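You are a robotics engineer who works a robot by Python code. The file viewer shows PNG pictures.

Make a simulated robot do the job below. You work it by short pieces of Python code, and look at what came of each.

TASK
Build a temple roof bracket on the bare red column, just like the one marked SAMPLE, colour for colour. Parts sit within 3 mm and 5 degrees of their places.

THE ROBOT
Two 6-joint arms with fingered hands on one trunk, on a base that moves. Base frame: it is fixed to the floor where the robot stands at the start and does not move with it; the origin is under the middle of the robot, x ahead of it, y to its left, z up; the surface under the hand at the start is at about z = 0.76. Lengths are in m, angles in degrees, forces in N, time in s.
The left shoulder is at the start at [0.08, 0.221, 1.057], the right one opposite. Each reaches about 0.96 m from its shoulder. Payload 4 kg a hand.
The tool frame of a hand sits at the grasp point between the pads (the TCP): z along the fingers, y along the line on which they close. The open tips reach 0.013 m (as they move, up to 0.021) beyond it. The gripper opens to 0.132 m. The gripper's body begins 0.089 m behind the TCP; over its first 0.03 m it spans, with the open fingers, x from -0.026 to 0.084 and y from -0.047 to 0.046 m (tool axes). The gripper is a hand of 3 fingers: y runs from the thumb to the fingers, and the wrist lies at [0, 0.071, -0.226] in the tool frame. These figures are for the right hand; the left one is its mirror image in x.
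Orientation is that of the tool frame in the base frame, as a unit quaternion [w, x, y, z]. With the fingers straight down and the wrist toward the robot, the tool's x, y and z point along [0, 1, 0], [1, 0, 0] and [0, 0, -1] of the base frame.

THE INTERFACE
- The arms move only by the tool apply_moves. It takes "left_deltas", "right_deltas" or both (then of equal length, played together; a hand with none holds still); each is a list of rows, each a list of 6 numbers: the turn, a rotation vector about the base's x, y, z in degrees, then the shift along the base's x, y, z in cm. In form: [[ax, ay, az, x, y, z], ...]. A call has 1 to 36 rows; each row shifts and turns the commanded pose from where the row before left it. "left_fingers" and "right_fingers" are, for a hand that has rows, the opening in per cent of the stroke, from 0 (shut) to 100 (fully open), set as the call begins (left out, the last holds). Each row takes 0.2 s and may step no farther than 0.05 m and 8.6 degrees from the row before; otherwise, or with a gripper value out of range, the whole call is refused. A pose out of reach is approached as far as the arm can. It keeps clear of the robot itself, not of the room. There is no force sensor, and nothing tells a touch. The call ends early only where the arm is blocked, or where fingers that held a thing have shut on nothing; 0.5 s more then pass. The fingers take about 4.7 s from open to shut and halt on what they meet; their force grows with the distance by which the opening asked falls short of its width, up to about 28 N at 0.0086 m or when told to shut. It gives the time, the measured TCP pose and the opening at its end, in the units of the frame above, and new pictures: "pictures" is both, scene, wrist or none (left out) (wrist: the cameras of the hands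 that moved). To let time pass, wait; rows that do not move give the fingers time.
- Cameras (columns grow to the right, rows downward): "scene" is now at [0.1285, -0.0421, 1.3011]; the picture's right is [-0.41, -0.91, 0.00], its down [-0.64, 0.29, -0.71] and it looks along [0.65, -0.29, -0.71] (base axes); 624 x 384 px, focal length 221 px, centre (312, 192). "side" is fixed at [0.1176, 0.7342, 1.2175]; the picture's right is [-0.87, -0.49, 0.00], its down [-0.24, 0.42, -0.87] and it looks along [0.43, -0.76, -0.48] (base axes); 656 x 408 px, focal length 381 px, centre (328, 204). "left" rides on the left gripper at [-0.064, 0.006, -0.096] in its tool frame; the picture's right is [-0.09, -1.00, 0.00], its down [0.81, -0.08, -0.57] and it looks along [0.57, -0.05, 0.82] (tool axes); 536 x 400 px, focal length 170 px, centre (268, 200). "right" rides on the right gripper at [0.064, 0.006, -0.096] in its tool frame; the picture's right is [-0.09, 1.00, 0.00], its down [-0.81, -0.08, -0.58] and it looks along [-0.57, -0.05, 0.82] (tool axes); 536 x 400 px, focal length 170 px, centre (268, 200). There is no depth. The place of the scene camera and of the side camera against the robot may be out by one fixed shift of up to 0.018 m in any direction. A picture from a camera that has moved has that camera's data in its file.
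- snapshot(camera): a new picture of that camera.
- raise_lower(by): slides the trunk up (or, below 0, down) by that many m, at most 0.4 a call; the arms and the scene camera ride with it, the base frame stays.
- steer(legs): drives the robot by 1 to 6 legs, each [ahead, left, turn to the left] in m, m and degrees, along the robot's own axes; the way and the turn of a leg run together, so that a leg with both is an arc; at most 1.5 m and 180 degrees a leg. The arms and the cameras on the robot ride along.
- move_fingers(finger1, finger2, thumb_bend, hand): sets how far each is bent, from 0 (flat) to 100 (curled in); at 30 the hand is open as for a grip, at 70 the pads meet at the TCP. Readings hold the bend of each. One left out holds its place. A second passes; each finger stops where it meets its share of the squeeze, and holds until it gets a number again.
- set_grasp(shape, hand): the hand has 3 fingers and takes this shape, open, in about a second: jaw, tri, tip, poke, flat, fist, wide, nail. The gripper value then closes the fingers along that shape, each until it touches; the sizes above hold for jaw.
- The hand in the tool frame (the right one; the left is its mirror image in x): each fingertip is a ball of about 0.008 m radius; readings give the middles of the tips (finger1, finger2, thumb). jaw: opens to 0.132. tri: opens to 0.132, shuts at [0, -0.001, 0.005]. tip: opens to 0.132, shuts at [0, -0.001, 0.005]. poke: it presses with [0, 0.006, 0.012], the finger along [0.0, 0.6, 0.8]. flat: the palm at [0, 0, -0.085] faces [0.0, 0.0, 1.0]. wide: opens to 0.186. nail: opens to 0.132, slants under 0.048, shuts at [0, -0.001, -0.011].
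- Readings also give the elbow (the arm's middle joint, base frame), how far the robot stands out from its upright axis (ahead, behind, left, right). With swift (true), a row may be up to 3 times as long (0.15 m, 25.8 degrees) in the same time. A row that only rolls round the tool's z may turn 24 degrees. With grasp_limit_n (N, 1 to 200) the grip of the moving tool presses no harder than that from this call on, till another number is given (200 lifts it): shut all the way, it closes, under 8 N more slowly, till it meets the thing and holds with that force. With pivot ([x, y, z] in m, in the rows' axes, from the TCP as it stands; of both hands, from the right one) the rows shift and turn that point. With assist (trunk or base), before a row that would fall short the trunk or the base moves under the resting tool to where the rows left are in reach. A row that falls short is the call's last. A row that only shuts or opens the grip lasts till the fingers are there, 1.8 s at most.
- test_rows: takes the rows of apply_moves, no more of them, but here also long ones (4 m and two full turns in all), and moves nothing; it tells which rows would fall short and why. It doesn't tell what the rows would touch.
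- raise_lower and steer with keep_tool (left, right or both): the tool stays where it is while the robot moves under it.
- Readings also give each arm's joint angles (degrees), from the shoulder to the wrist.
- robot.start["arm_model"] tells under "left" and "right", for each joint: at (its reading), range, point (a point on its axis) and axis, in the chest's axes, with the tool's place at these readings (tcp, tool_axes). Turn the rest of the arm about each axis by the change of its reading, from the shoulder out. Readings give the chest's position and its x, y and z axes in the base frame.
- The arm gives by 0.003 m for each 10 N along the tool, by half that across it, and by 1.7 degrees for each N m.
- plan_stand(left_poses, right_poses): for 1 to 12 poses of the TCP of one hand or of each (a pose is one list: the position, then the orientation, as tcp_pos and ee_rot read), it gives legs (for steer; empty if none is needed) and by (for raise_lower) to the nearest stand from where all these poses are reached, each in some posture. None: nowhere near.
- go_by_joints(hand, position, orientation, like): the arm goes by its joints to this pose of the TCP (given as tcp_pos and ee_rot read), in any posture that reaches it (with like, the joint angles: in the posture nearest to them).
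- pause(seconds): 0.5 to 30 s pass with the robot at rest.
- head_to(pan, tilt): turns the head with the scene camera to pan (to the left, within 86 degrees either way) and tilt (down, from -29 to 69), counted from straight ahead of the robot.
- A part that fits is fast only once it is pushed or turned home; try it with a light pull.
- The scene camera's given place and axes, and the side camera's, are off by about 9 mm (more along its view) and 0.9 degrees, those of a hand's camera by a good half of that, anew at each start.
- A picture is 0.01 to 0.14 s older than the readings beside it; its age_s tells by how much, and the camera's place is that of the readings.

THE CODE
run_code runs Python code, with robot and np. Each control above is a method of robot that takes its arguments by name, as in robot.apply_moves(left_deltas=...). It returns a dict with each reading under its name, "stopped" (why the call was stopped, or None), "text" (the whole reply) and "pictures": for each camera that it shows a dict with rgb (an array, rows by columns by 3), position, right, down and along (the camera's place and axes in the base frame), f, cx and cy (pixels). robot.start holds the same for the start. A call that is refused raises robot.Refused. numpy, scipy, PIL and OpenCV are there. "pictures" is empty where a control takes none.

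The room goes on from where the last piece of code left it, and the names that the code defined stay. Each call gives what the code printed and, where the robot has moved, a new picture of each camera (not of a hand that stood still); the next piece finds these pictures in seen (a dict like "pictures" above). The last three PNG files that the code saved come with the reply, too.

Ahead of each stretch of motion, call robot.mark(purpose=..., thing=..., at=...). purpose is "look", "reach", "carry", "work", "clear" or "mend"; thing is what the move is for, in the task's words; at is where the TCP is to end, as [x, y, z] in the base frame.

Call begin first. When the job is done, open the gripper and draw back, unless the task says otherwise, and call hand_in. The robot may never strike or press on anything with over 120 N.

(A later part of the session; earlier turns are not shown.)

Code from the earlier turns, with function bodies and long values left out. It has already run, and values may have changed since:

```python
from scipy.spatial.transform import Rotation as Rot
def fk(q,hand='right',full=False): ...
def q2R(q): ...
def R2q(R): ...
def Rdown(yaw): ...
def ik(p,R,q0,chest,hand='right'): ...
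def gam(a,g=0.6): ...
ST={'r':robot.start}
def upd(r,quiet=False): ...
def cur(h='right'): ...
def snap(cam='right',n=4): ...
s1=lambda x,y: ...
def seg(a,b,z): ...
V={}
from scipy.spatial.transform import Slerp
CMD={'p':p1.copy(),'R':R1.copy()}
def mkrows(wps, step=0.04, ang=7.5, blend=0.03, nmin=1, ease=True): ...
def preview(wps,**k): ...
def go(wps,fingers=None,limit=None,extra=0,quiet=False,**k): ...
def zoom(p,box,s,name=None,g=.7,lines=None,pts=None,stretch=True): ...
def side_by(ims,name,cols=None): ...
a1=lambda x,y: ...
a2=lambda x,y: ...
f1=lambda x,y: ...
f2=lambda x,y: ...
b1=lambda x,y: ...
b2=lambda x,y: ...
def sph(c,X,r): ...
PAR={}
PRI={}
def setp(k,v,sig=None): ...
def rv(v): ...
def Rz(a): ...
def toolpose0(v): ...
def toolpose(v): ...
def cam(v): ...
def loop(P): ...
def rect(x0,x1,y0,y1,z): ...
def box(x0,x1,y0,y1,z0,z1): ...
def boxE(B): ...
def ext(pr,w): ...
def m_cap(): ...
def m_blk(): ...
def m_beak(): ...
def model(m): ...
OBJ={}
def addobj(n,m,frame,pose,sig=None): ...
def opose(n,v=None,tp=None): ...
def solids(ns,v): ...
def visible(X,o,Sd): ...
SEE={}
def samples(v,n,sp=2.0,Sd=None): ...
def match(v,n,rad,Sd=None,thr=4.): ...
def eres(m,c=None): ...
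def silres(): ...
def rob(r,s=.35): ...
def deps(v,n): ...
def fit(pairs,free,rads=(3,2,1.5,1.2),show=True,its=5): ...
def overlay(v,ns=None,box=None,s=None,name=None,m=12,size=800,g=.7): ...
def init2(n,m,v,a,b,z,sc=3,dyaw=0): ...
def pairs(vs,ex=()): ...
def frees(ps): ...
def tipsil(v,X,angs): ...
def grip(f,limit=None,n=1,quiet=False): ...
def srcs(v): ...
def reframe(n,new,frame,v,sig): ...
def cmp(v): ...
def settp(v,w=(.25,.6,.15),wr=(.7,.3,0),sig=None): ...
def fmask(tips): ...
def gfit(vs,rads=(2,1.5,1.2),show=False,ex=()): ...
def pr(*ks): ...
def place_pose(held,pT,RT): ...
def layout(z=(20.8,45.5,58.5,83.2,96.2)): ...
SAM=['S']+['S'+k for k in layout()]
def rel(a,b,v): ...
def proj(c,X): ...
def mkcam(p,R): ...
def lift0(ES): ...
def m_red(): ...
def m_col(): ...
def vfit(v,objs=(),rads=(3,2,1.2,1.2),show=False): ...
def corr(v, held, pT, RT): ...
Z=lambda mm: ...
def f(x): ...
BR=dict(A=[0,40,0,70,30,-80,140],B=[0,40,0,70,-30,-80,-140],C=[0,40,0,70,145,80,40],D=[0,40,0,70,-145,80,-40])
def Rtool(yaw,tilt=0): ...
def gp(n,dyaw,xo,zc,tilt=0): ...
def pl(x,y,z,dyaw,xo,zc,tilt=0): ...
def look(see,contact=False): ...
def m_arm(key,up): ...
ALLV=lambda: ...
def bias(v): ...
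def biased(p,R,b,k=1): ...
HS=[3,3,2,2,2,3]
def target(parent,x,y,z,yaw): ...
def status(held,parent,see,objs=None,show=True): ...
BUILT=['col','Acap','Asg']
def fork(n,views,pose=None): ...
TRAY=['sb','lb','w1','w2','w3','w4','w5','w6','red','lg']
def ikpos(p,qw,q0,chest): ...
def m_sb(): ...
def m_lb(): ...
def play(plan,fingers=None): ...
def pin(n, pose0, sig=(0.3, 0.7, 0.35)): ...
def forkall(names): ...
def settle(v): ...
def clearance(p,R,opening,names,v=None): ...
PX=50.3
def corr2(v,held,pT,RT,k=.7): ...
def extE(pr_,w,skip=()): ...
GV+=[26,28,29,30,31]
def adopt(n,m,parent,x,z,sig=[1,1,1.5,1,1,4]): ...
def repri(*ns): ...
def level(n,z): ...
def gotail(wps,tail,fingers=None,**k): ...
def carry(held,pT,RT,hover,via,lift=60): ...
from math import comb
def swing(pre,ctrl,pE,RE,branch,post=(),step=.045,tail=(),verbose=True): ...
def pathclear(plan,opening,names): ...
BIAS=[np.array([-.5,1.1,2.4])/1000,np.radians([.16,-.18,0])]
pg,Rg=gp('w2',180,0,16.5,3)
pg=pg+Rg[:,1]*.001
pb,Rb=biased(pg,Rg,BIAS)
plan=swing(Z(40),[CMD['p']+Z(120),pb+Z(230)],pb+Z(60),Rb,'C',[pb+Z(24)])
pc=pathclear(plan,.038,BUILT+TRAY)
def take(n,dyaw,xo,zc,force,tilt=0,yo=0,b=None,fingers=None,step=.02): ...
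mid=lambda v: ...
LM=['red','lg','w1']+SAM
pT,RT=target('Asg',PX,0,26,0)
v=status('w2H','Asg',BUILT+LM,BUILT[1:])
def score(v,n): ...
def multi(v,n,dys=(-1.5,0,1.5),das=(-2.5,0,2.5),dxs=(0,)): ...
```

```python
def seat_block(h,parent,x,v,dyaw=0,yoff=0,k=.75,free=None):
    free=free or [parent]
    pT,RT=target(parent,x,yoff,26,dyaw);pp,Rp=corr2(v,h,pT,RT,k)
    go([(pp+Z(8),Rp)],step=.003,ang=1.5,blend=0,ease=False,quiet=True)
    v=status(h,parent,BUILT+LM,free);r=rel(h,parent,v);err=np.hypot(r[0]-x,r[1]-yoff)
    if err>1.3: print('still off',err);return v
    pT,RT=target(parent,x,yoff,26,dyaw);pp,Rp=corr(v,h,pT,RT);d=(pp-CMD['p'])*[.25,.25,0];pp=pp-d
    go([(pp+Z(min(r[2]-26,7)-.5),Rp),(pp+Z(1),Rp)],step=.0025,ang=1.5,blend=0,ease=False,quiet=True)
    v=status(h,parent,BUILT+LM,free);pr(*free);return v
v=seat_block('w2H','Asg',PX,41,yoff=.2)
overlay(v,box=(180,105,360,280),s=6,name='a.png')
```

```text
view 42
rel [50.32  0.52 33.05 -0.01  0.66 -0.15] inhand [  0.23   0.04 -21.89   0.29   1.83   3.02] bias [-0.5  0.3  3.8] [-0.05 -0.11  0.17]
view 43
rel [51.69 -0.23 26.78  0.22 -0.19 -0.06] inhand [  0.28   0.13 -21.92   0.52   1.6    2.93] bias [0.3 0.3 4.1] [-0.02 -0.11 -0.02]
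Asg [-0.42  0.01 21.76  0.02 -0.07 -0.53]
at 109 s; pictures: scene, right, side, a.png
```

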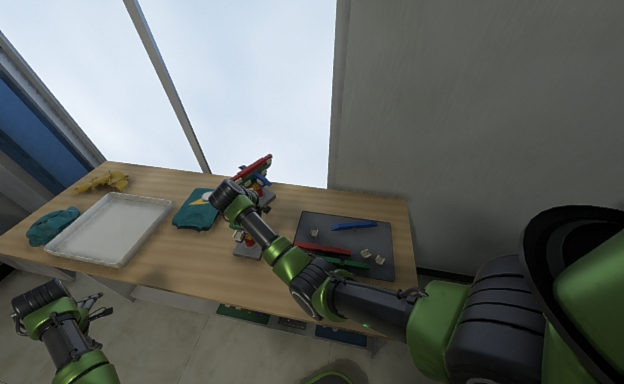

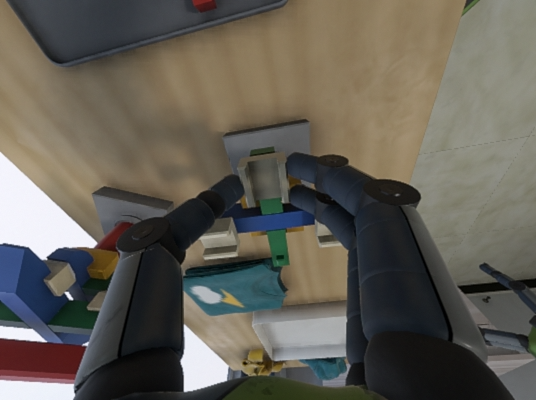

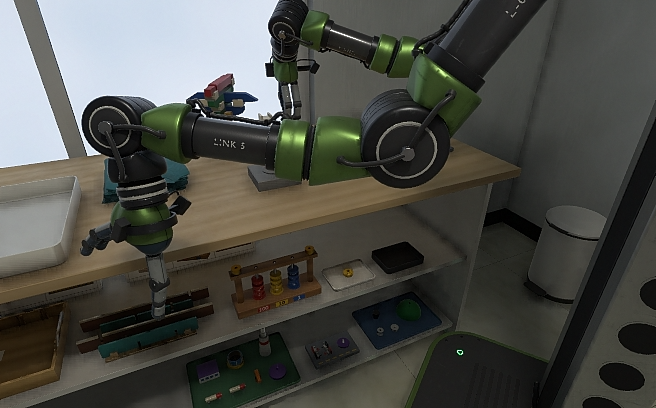

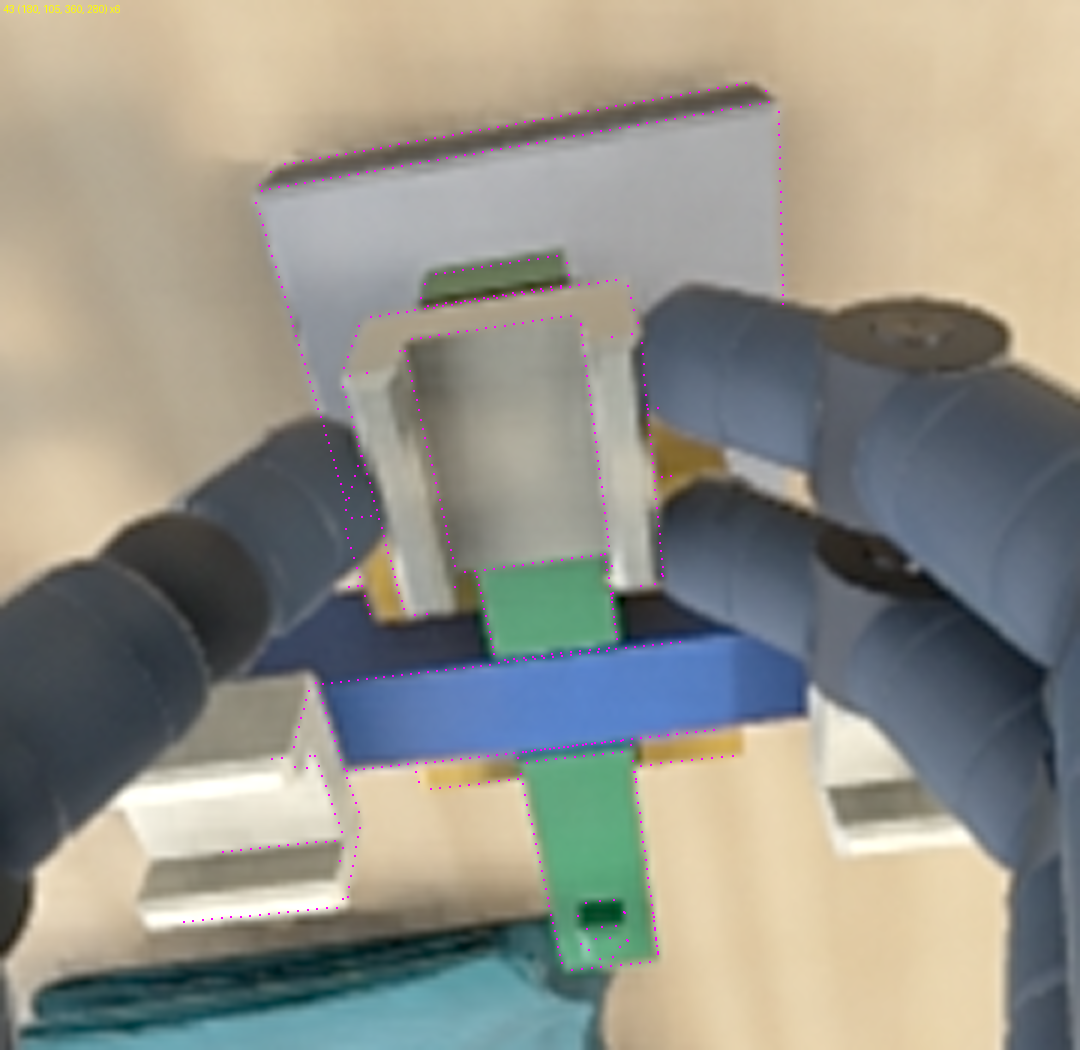

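```python
robot.mark(purpose='clear',thing='small white block 3',at=list(CMD['p']+Z(30)))
grip(33)
go([(CMD['p']+Z(30),None)],step=.025)
PAR[('o','Asg')][:]=PRI[('o','Asg')][0]
adopt('Ab1','blk','Asg',PX,26)
v=look(BUILT+LM);vfit(v,BUILT[1:],show=True);r_=rel('Ab1','Asg',v);print(r_,bias(v))
overlay(v,box=(150,90,400,280),s=5,name='b.png')
if abs(r_[2]-26)<1.2:
    level('Ab1',48)
    BIAS=[np.array([-.3,.8,3.2])/1000,np.radians([.08,-.18,0])]
    pg,Rg=gp('w1',0,0,14);pb,Rb=biased(pg,Rg,BIAS)
    robot.mark(purpose='reach',thing='small white block 4',at=list(pg))
    go([(pb+Z(150)+[.015,.13,0],Rdown(-160)),(pb+Z(28),Rb)],step=.048,ang=8.4,blend=.06)
    v=look(TRAY);vfit(v,['w1']);pr('w1');print(bias(v))
    overlay(v,box=(100,0,436,300),s=3,name='a.png')
```

```text
t 109.9 stopped None tcp [0.669, -0.0401, 0.9257] rot [-0.016, -0.421, 0.907, -0.005] open 0.0422 q [-23.3, 35.2, 0.0, 72.3, 144.2, 88.8, 57.6] chest [0.0042, 0.0023, 1.371]
   tips [[0.0123, 0.0304, 0.0064], [-0.012, 0.029, 0.0051], [0.0001, -0.0302, 0.004]] [57.0, 57.0, 57.0]
t 111.2 stopped None tcp [0.6706, -0.0389, 0.9564] rot [-0.016, -0.421, 0.907, -0.005] open 0.0431 q [-23.3, 36.6, 0.0, 75.2, 144.2, 92.1, 55.2] chest [0.0042, 0.0022, 1.371]
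   err mm [ 0.4  0.6 -4.6] deg [0.04 0.19 0.1 ]
view 44
('v', 44) [-0.24 -0.49  0.52  0.02 -0.03 -0.12] +- [0.14 0.13 0.14 0.04 0.03 0.03]
('o', 'Acap') [ 0.35  0.36 -0.12  0.   -0.   -0.71] +- [0.25 0.21 0.23 0.15 0.15 0.34]
('o', 'Asg') [ 0.26 -0.08 21.83  0.01 -0.   -0.9 ] +- [0.22 0.16 0.22 0.15 0.14 0.16]
('o', 'Asb') [ 0.72 -0.1  22.05  0.02 -0.01 89.46] +- [0.24 1.   0.24 0.15 0.15 0.31]
('o', 'Ab3') [ 1.37 49.91 48.05  0.    0.   89.25] +- [0.28 0.21 0.24 0.15 0.15 0.64]
('o', 'Ab4') [  0.43 -50.9   48.     0.     0.    89.18] +- [1.   1.   0.25 0.15 0.15 1.5 ]
('o', 'Ab1') [50.86 -1.02 48.63  0.08 -0.23 -0.76] +- [0.26 0.26 0.53 0.74 0.69 0.39]
44/col:116,0.11 44/Acap:54,0.15 44/Asg:114,0.20 44/Asb:69,0.17 44/Ab3:57,0.13 44/Ab1:110,0.12 44/red:34,0.23 44/S:109,0.11 44/Ssb:15,0.29 44/Sb1:19,0.31 44/Sb4:22,0.18 44/Slg:66,0.20 44/Slb:105,0.18 44/Sred:137,0.15
[50.61 -0.13 26.8   0.07 -0.22  0.15] (array([-0.0003, -0.0001,  0.0037]), array([-0.0001, -0.0024,  0.0006]))
t 114.1 stopped None tcp [0.6406, -0.2632, 0.8103] rot [0.002, 0.32, 0.947, 0.003] open 0.0431 q [-1.2, 37.6, 0.0, 48.9, 147.8, 110.2, 123.8] chest [0.0041, 0.0004, 1.3716]
   err mm [ 0.5 -0.1 -4.1] deg [ 0.17 -0.15 -0.16]
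view 45
w1 [ 640.39 -263.83   -0.     -0.      0.   -216.99]
(array([0.0001, 0.0001, 0.0037]), array([-0.0021,  0.0035,  0.0039]))
at 114 s; pictures: scene, right, side, b.png, a.png
```

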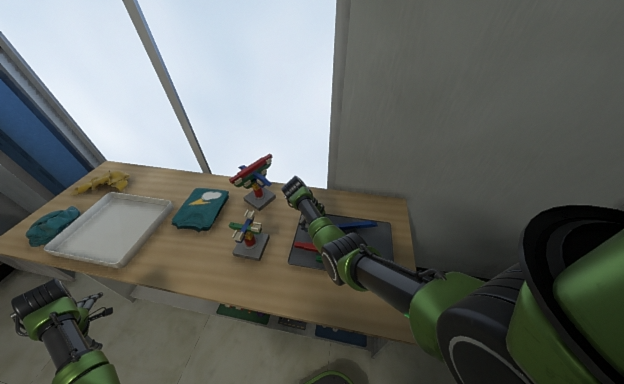

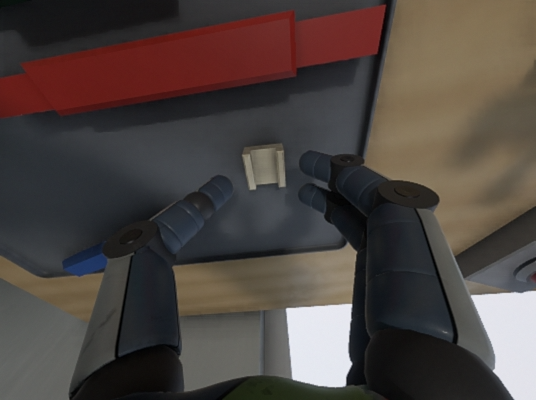

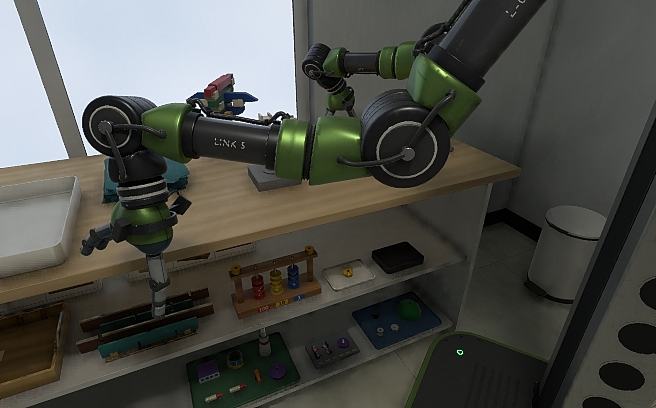

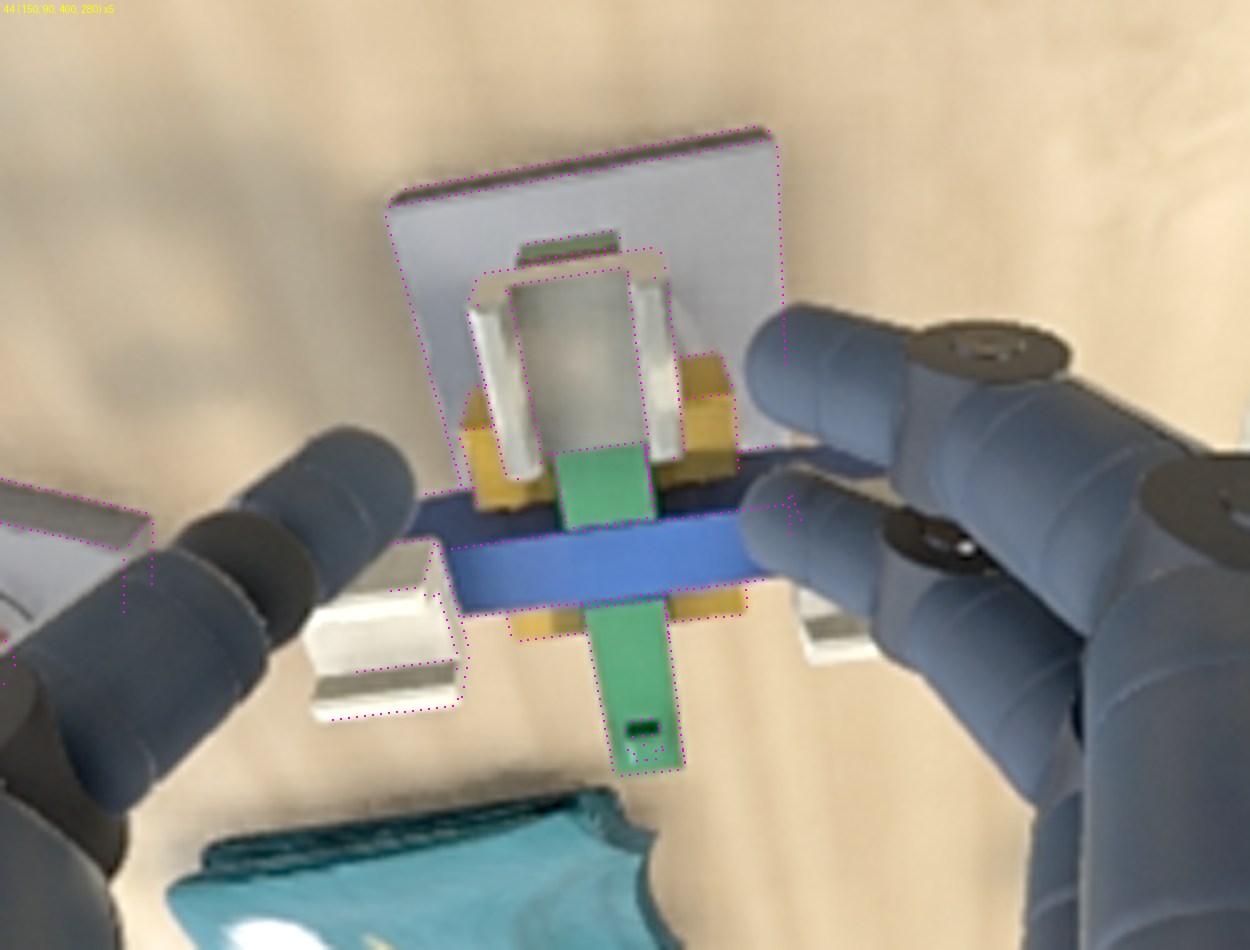

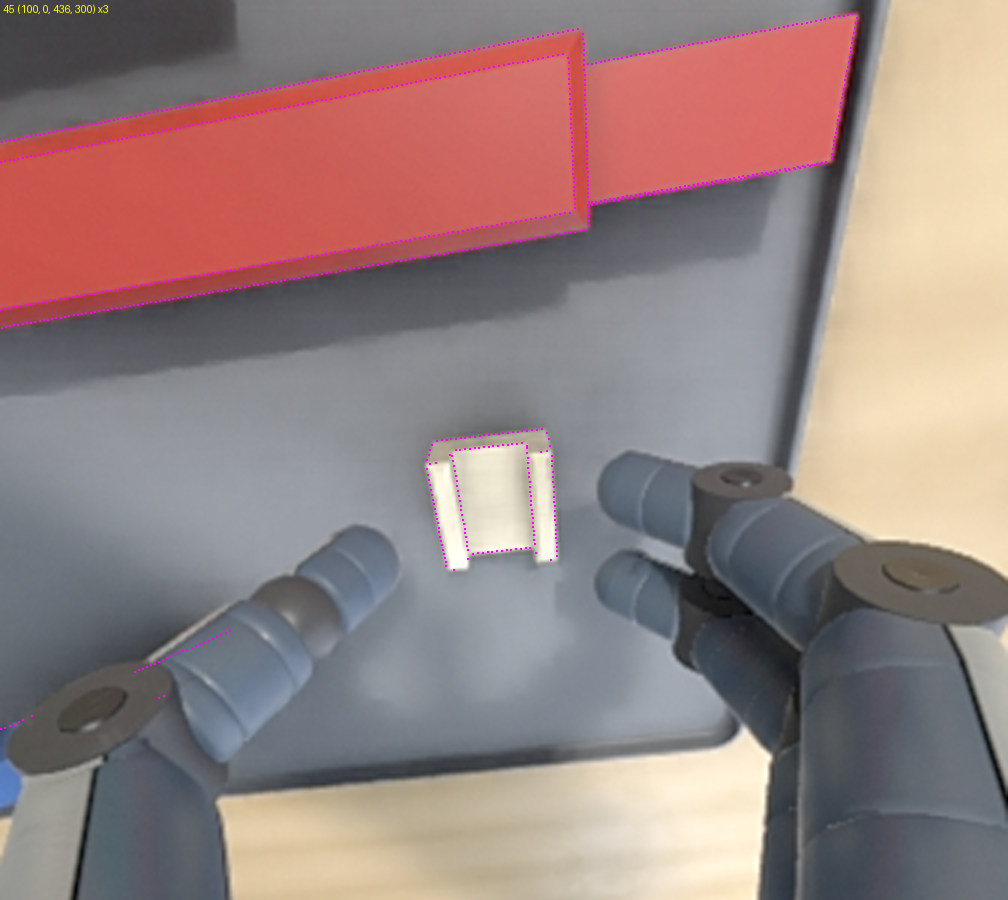

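```python
BIAS=[np.array([-.2,.4,3.5])/1000,np.radians([.03,-.1,.03])]
GV.append(45)
take('w1',0,0,14,3,b=mid(45))
def inhand(h,**k):
    v=look(TRAY+[h]);vfit(v);multi(v,h,**k);PRI[('o',h)][0][:]=PAR[('o',h)];return v
inhand('w1H');LM=['red','lg']+SAM
pT,RT=target('Asg',-PX,0,26,0)
robot.mark(purpose='carry',thing='small white block 4',at=list(place_pose('w1H',pT,RT)[0]))
carry('w1H',pT,RT,11,[[-.06,-.19,.055],[-.005,-.015,.058]],lift=40)
v=status('w1H','Asg',BUILT+LM,BUILT[1:]);multi(v,'w1H');print(rel('w1H','Asg',v));pr(*BUILT[1:]);overlay(v,box=(100,0,436,300),s=4,name='a.png')
```

```text
t 115.1 stopped None tcp [0.6402, -0.2619, 0.782] rot [-0.002, 0.317, 0.949, 0.002] open 0.0431 q [-1.2, 39.9, 0.0, 40.0, 148.8, 104.7, 126.7] chest [0.0042, 0.0004, 1.3716]
   err mm [-0.3  1.5 -4.8] deg [0.26 0.24 0.02]
view 46
{'w1': 6.1}
w1H [ -0.45   0.39 -18.36   0.12   0.4   -0.02]
t 116.5 stopped None tcp [0.6404, -0.2619, 0.7819] rot [-0.001, 0.317, 0.949, 0.003] open 0.0272 q [-1.2, 39.9, 0.0, 39.9, 148.8, 104.6, 126.7] chest [0.0042, 0.0004, 1.3716]
   tips [[0.0119, 0.0211, 0.0052], [-0.0112, 0.0223, 0.0045], [-0.0006, -0.0219, 0.004]] [62.0, 62.0, 61.0]
view 47
w1H scores [93, 93, 93, 93, 84, 81, 79, 79, 79, 68] [ -0.29   0.24 -18.37   0.27  -0.32   1.44]
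t 121.4 stopped None tcp [0.7297, 0.0399, 0.9336] rot [0.001, -0.43, 0.903, 0.005] open 0.0272 q [-27.0, 52.2, 0.0, 42.3, 143.6, 78.3, 68.6] chest [0.0047, 0.0017, 1.3718]
   err [-0.7  0.  -3.5] [0.12 0.23 0.  ]
view 48
rel [-50.28  -0.35  36.55   0.94  -0.4   -0.53] inhand [ -0.21   0.69 -18.39   1.31  -0.64   0.96] bias [ 0.7 -0.   3.9] [-0.03 -0.25 -0.05]
w1H scores [92, 92, 92, 92, 61, 61, 60, 60, 56, 56] [ -0.21   0.69 -18.39   1.31  -0.64   0.96]
[-50.28  -0.35  36.55   0.94  -0.4   -0.53]
Acap [ 0.38  0.1  -0.21 -0.01 -0.02 -0.71]
Asg [ 0.52 -0.22 21.78 -0.05  0.03 -0.78]
Asb [ 0.73 -0.1  22.1   0.   -0.01 89.49]
Ab3 [ 1.6  49.72 48.14 -0.08  0.   89.43]
Ab4 [  0.56 -51.04  48.02  -0.02  -0.02  89.18]
Ab1 [50.78 -1.34 47.99 -0.   -0.01 -1.07]
at 121 s; pictures: scene, right, side, a.png
```

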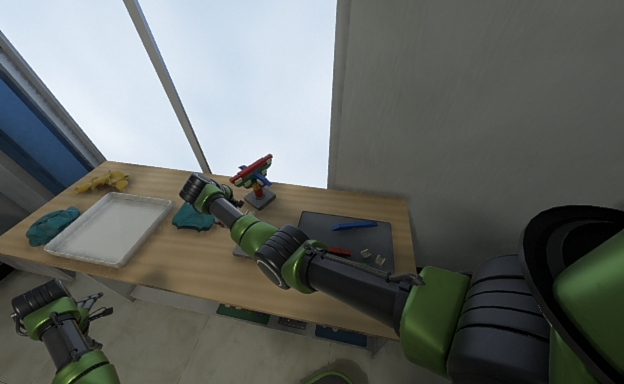

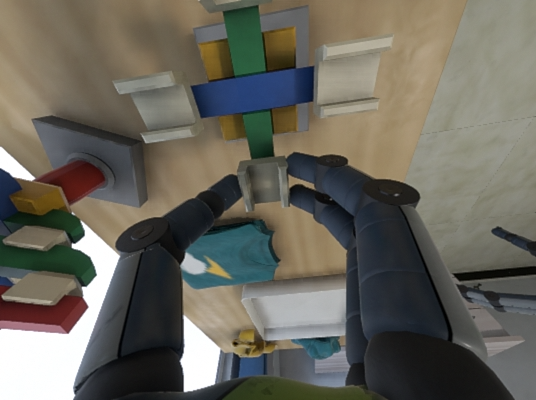

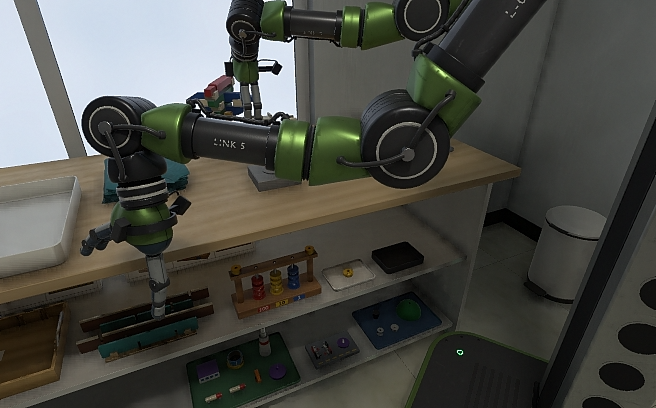

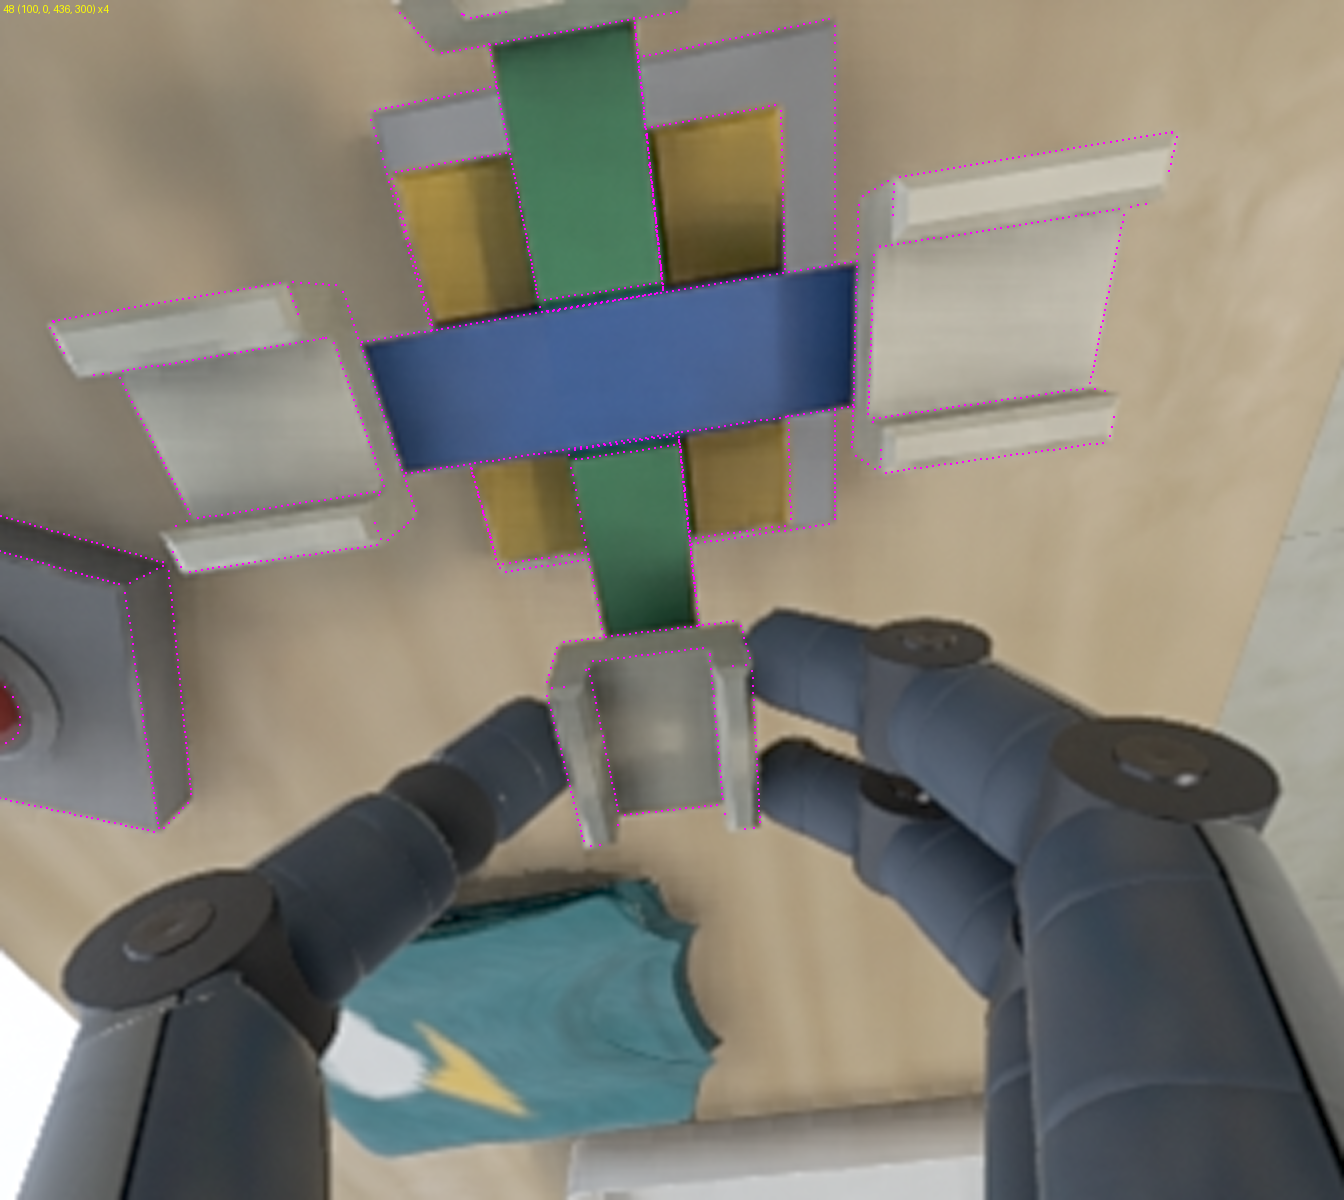

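```python
repri(*BUILT[1:])
pT,RT=target('Asg',-PX,-.2,26,0);pp,Rp=corr(48,'w1H',pT,RT)
go([(pp+Z(7.5),Rp),(pp+Z(1.1),Rp)],step=.0028,ang=1.5,blend=0,ease=False)
v=status('w1H','Asg',BUILT+LM,BUILT[1:]);pr(*BUILT[1:]);print(rel('w1H','col',v))
```

```text
t 122.7 stopped None tcp [0.731, 0.0386, 0.9241] rot [0.001, -0.435, 0.9, 0.011] open 0.0272 q [-26.7, 52.6, 0.0, 40.4, 144.3, 76.6, 68.9] chest [0.0047, 0.0017, 1.3718]
   err mm [ 0.3 -1.  -3.5] deg [-0.1   0.04  0.14]
view 49
rel [-50.56   0.39  28.42   0.05  -0.54   0.16] inhand [ -0.05   0.57 -18.41   1.06  -1.04   0.9 ] bias [-0.5 -0.1  2.7] [ 0.22 -0.11 -0.02]
Acap [ 0.34 -0.01 -0.35 -0.03  0.01 -0.8 ]
Asg [ 0.22 -0.2  21.65 -0.05  0.02 -1.03]
Asb [ 0.53 -0.1  22.2   0.01 -0.01 89.16]
Ab3 [ 1.62 49.65 48.26 -0.14  0.02 89.21]
Ab4 [  0.1  -51.06  48.    -0.01  -0.01  88.88]
Ab1 [50.78 -1.34 47.99 -0.   -0.01 -1.07]
[-50.32   1.13  50.09   0.    -0.51  -0.86]
at 123 s; pictures: scene, right, side
```

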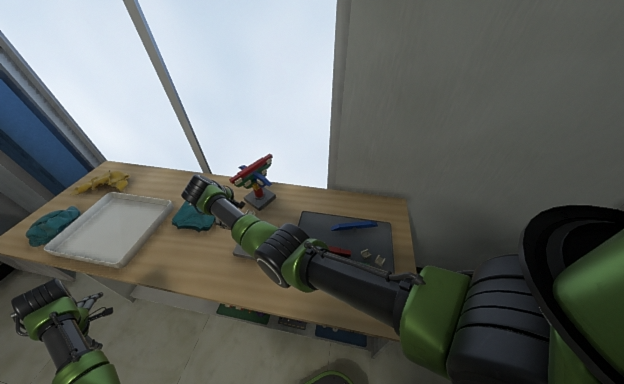

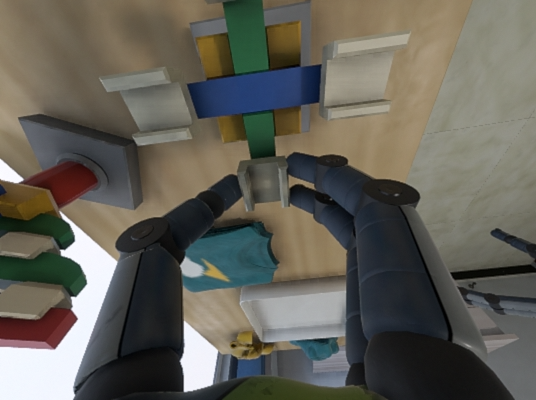

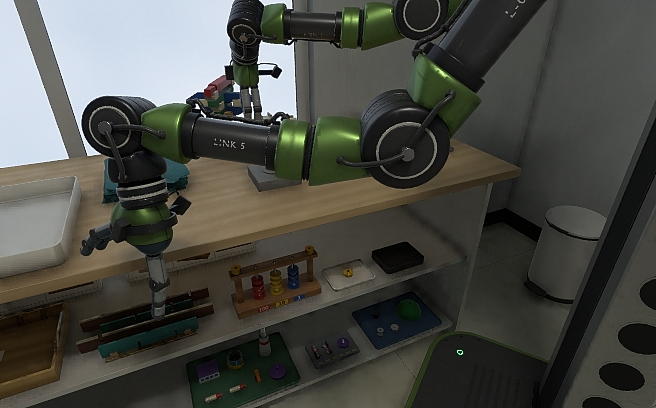

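```python
pp,Rp=corr(49,'w1H',*target('col',-50.3,-.9,48.7,-.3))
go([(pp,Rp)],step=.0015,ang=1.5,blend=0,ease=False)
v=status('w1H','col',BUILT+LM,BUILT[1:]);pr(*BUILT[1:]);print(rel('w1H','Asg',v))
```

```text
t 123.5 stopped None tcp [0.7294, 0.042, 0.9231] rot [0.003, -0.438, 0.899, 0.012] open 0.0272 q [-26.7, 51.8, 0.0, 41.8, 144.8, 76.5, 68.4] chest [0.0047, 0.0016, 1.3718]
   err mm [ 0.4  1.4 -3.1] deg [-0.3   0.19 -0.07]
view 50
rel [-50.64  -0.75  48.62   0.07   0.4   -0.37] inhand [ -0.24   0.66 -18.41   1.23  -0.6    0.93] bias [-0.7 -0.1  2.8] [ 0.18 -0.22  0.07]
Acap [ 0.22 -0.06 -0.14 -0.01  0.02 -0.45]
Asg [ 1.09 -0.47 21.66 -0.05 -0.01 -0.14]
Asb [ 0.16 -0.1  22.14 -0.06 -0.   89.82]
Ab3 [ 2.23 49.45 48.27 -0.09  0.01 89.66]
Ab4 [  0.28 -51.22  48.    -0.02  -0.04  89.59]
Ab1 [50.78 -1.34 47.99 -0.   -0.01 -1.07]
[-51.72  -0.43  26.97   0.12   0.42  -0.23]
at 124 s; pictures: scene, side
```

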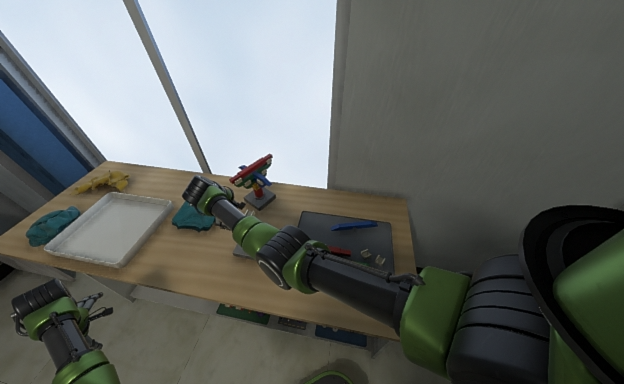

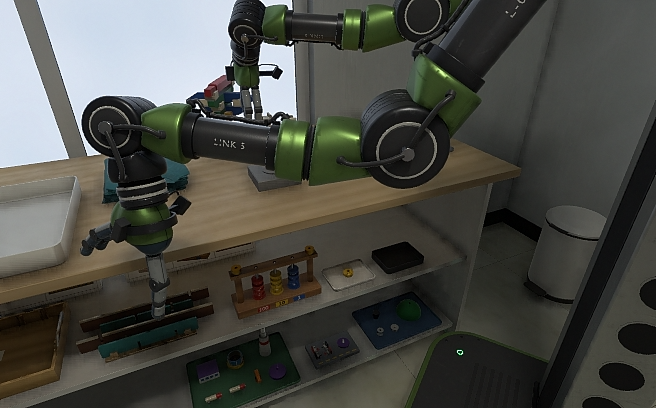

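```python
robot.mark(purpose='clear',thing='small white block 4',at=list(CMD['p']+Z(38)))
grip(31)
go([(CMD['p']+Z(38),None)],step=.025)
PAR[('o','Asg')][0]=.1;repri('Asg','Asb','Acap')
def readopt(n,parent,x):
    if n in BUILT: BUILT.remove(n)
    adopt(n,'blk',parent,x,26,[.7,.7,1,.7,.7,3])
readopt('Ab1','Asg',PX);readopt('Ab2','Asg',-PX);readopt('Ab3','Asb',PX);readopt('Ab4','Asb',-PX)
v=look(BUILT+LM);vfit(v,BUILT[1:])
for n in('Ab1','Ab2','Ab3','Ab4'): multi(v,n,dys=(-.7,.7),dxs=(-.7,.7),das=(0,))
vfit(v,BUILT[1:],rads=(1.5,1.2),show=True);print(bias(v))
overlay(v,box=(120,0,410,220),s=5,name='a.png')
for xo in(27,30):
  for zc in(19,21):
    pg,Rg=gp('lg',0,xo,zc);print(xo,zc,clearance(pg,Rg,.030,TRAY));pg,Rg=pl(0,0,62,0,xo,zc);print('   ',clearance(pg,Rg,.016,BUILT),clearance(pg,Rg,.03,BUILT))
```

```text
t 124.7 stopped None tcp [0.7292, 0.0421, 0.9232] rot [0.003, -0.438, 0.899, 0.012] open 0.0398 q [-26.7, 51.7, 0.0, 41.9, 144.8, 76.5, 68.3] chest [0.0047, 0.0017, 1.3718]
   tips [[0.0121, 0.0274, 0.006], [-0.0119, 0.0275, 0.005], [0.0001, -0.0294, 0.0042]] [58.0, 58.0, 58.0]
t 126.0 stopped None tcp [0.7282, 0.0396, 0.9605] rot [0.003, -0.438, 0.899, 0.012] open 0.0397 q [-26.7, 51.5, 0.0, 48.5, 145.5, 81.8, 64.6] chest [0.0047, 0.0017, 1.3718]
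   err mm [-0.8 -1.  -3.7] deg [-0.3   0.19 -0.07]
view 51
Ab1 scores [61, 61, 61, 35, 35] [49.93 -0.69 47.9  -0.11  0.    0.1 ]
Ab2 scores [77, 77, 77, 77, 77] [-50.5   -0.69  48.12   0.01  -0.18  -0.35]
Ab3 scores [125, 125, 125, 125, 92] [ 0.45 49.6  48.04 -0.35 -0.11 90.02]
Ab4 scores [120, 91, 91, 81, 57] [  0.61 -51.09  47.82  -0.27  -0.35  89.87]
('v', 51) [ 0.24  0.3   0.52 -0.02 -0.02  0.01] +- [0.15 0.09 0.09 0.03 0.03 0.02]
('o', 'Acap') [ 0.14 -0.14 -0.32 -0.02  0.06 -0.09] +- [0.13 0.15 0.2  0.15 0.15 0.13]
('o', 'Asg') [-0.26 -0.41 21.56 -0.05 -0.02  0.11] +- [0.12 0.15 0.23 0.15 0.15 0.13]
('o', 'Asb') [ 0.05 -0.1  22.12 -0.05  0.   90.04] +- [0.1  1.   0.23 0.12 0.15 0.1 ]
('o', 'Ab1') [49.9  -0.69 47.9  -0.12 -0.    0.09] +- [0.15 0.24 0.52 0.56 0.33 0.31]
('o', 'Ab2') [-50.53  -0.68  48.13   0.    -0.18  -0.36] +- [0.25 0.22 0.49 0.58 0.55 0.39]
('o', 'Ab3') [ 0.43 49.61 48.05 -0.36 -0.1  90.02] +- [0.16 0.21 0.33 0.43 0.44 0.22]
('o', 'Ab4') [  0.57 -51.08  47.84  -0.28  -0.35  89.86] +- [0.18 0.19 0.34 0.45 0.43 0.22]
51/col:128,0.15 51/Acap:130,0.19 51/Asg:146,0.12 51/Asb:147,0.13 51/Ab1:74,0.08 51/Ab2:105,0.15 51/Ab3:150,0.12 51/Ab4:155,0.12 51/S:229,0.11 51/Scap:53,0.30 51/Ssg:50,0.20 51/Ssb:35,0.26 51/Sb2:50,0.21 51/Sb4:17,0.86 51/Slg:75,0.12 51/Slb:7,0.42 51/Sb6:49,0.13 51/Sred:140,0.15
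(array([0.0001, 0.0003, 0.0034]), array([ 0.0035, -0.0034,  0.001 ]))
27 19 {'red': np.float64(-0.8), 'lg': np.float64(5.9)}
    {'Asg': np.float64(19.7), 'Ab2': np.float64(3.1), 'Ab3': np.float64(9.0), 'Ab4': np.float64(8.9)} {'Ab2': np.float64(3.1), 'Ab3': np.float64(3.5), 'Ab4': np.float64(5.3)}
27 21 {'red': np.float64(0.6), 'lg': np.float64(5.9)}
    {'Ab2': np.float64(5.1), 'Ab3': np.float64(10.2), 'Ab4': np.float64(10.9)} {'Ab2': np.float64(5.1), 'Ab3': np.float64(5.5), 'Ab4': np.float64(5.4)}
30 19 {'red': np.float64(-0.8), 'lg': np.float64(5.9)}
    {'Asg': np.float64(19.6), 'Ab2': np.float64(3.1), 'Ab3': np.float64(9.0), 'Ab4': np.float64(8.9)} {'Ab2': np.float64(3.1), 'Ab3': np.float64(6.5), 'Ab4': np.float64(5.3)}
30 21 {'red': np.float64(0.6), 'lg': np.float64(5.9)}
    {'Ab2': np.float64(5.1), 'Ab3': np.float64(10.2), 'Ab4': np.float64(10.9)} {'Ab2': np.float64(5.1), 'Ab3': np.float64(6.5), 'Ab4': np.float64(5.4)}
at 126 s; pictures: scene, right, side, a.png
```

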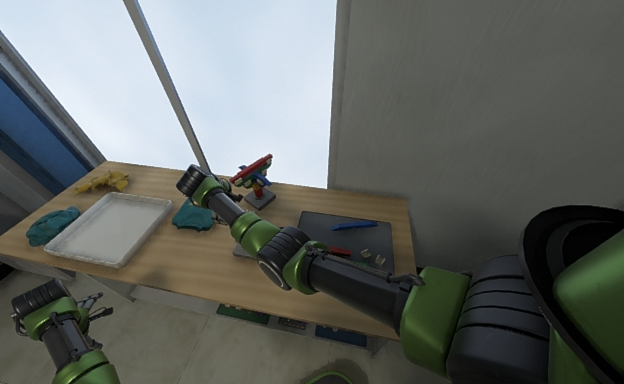

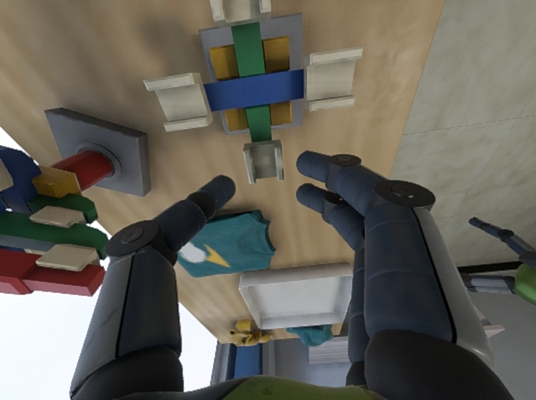

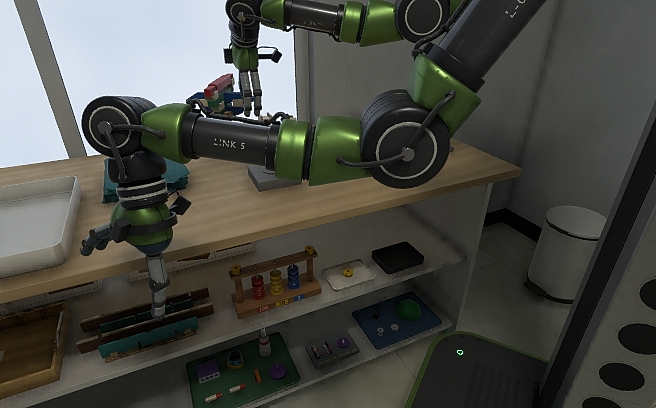

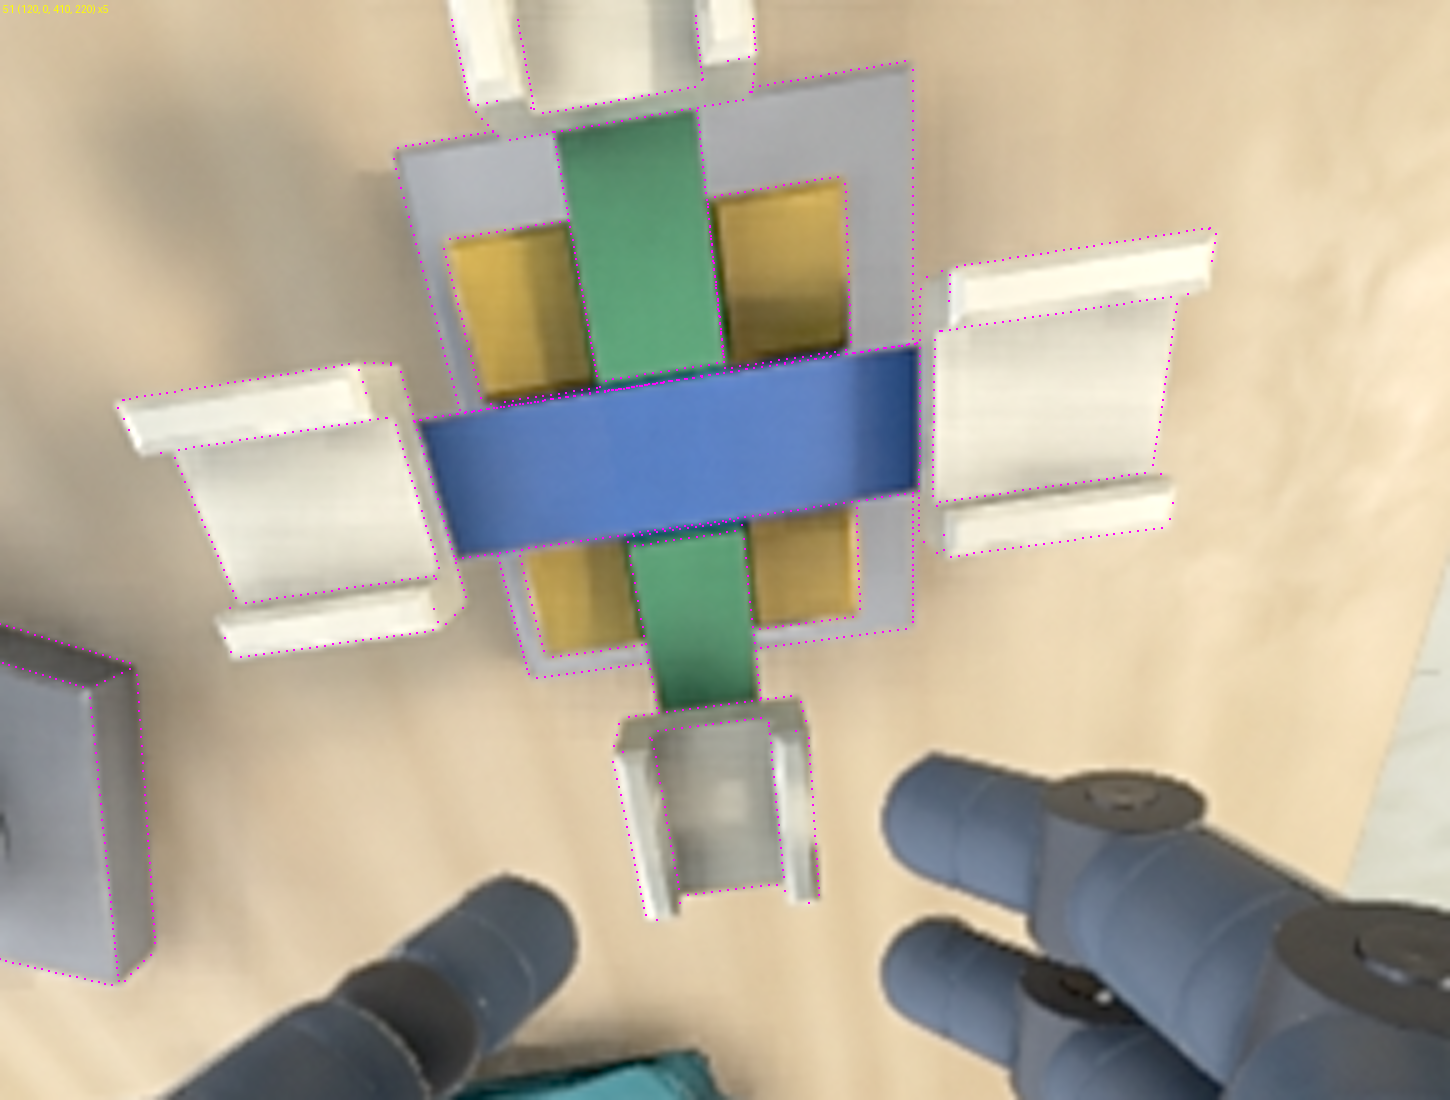

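```python
for n in('Ab1','Ab2','Ab3','Ab4'): level(n,48)
PAR[('o','Asb')][1]=-.6;level('Asb',22);level('Asg',22);level('Acap',0)
BIAS=[np.array([-.1,.1,3.4])/1000,np.radians([.08,-.15,.03])]
pg,Rg=gp('lg',0,29,21);pg=pg+Rg[:,1]*.0013;pb,Rb=biased(pg,Rg,BIAS);print(clearance(pg,Rg,.028,TRAY))
robot.mark(purpose='reach',thing='long green arm',at=list(pg))
gotail([(CMD['p']+[-.10,-.135,.005],Rb),(pb+Z(80)+[.01,.015,0],Rb),(pb+Z(32),Rb)],[6],fingers=21.5,step=.048,blend=.05)
v=look(TRAY);vfit(v,['lg']);pr('lg');print(bias(v));GV.append(v)
overlay(v,box=(100,0,436,300),s=3,name='a.png')
```

```text
{'red': np.float64(2.2), 'lg': np.float64(3.6)}
t 129.2 stopped None tcp [0.4823, -0.2805, 0.8166] rot [-0.001, -0.463, 0.887, 0.002] open 0.0285 q [3.6, -5.4, 0.0, 109.9, 159.3, 70.2, 32.4] chest [0.0036, 0.0013, 1.3711]
   err [ 0.8  0.8 -3. ] [ 0.07  0.36 -0.06]
view 52
lg [ 465.8  -305.64    0.      0.     -0.   -124.96]
(array([-0.0004,  0.0002,  0.0025]), array([ 0.0013, -0.0061,  0.003 ]))
at 129 s; pictures: scene, right, side, a.png
```

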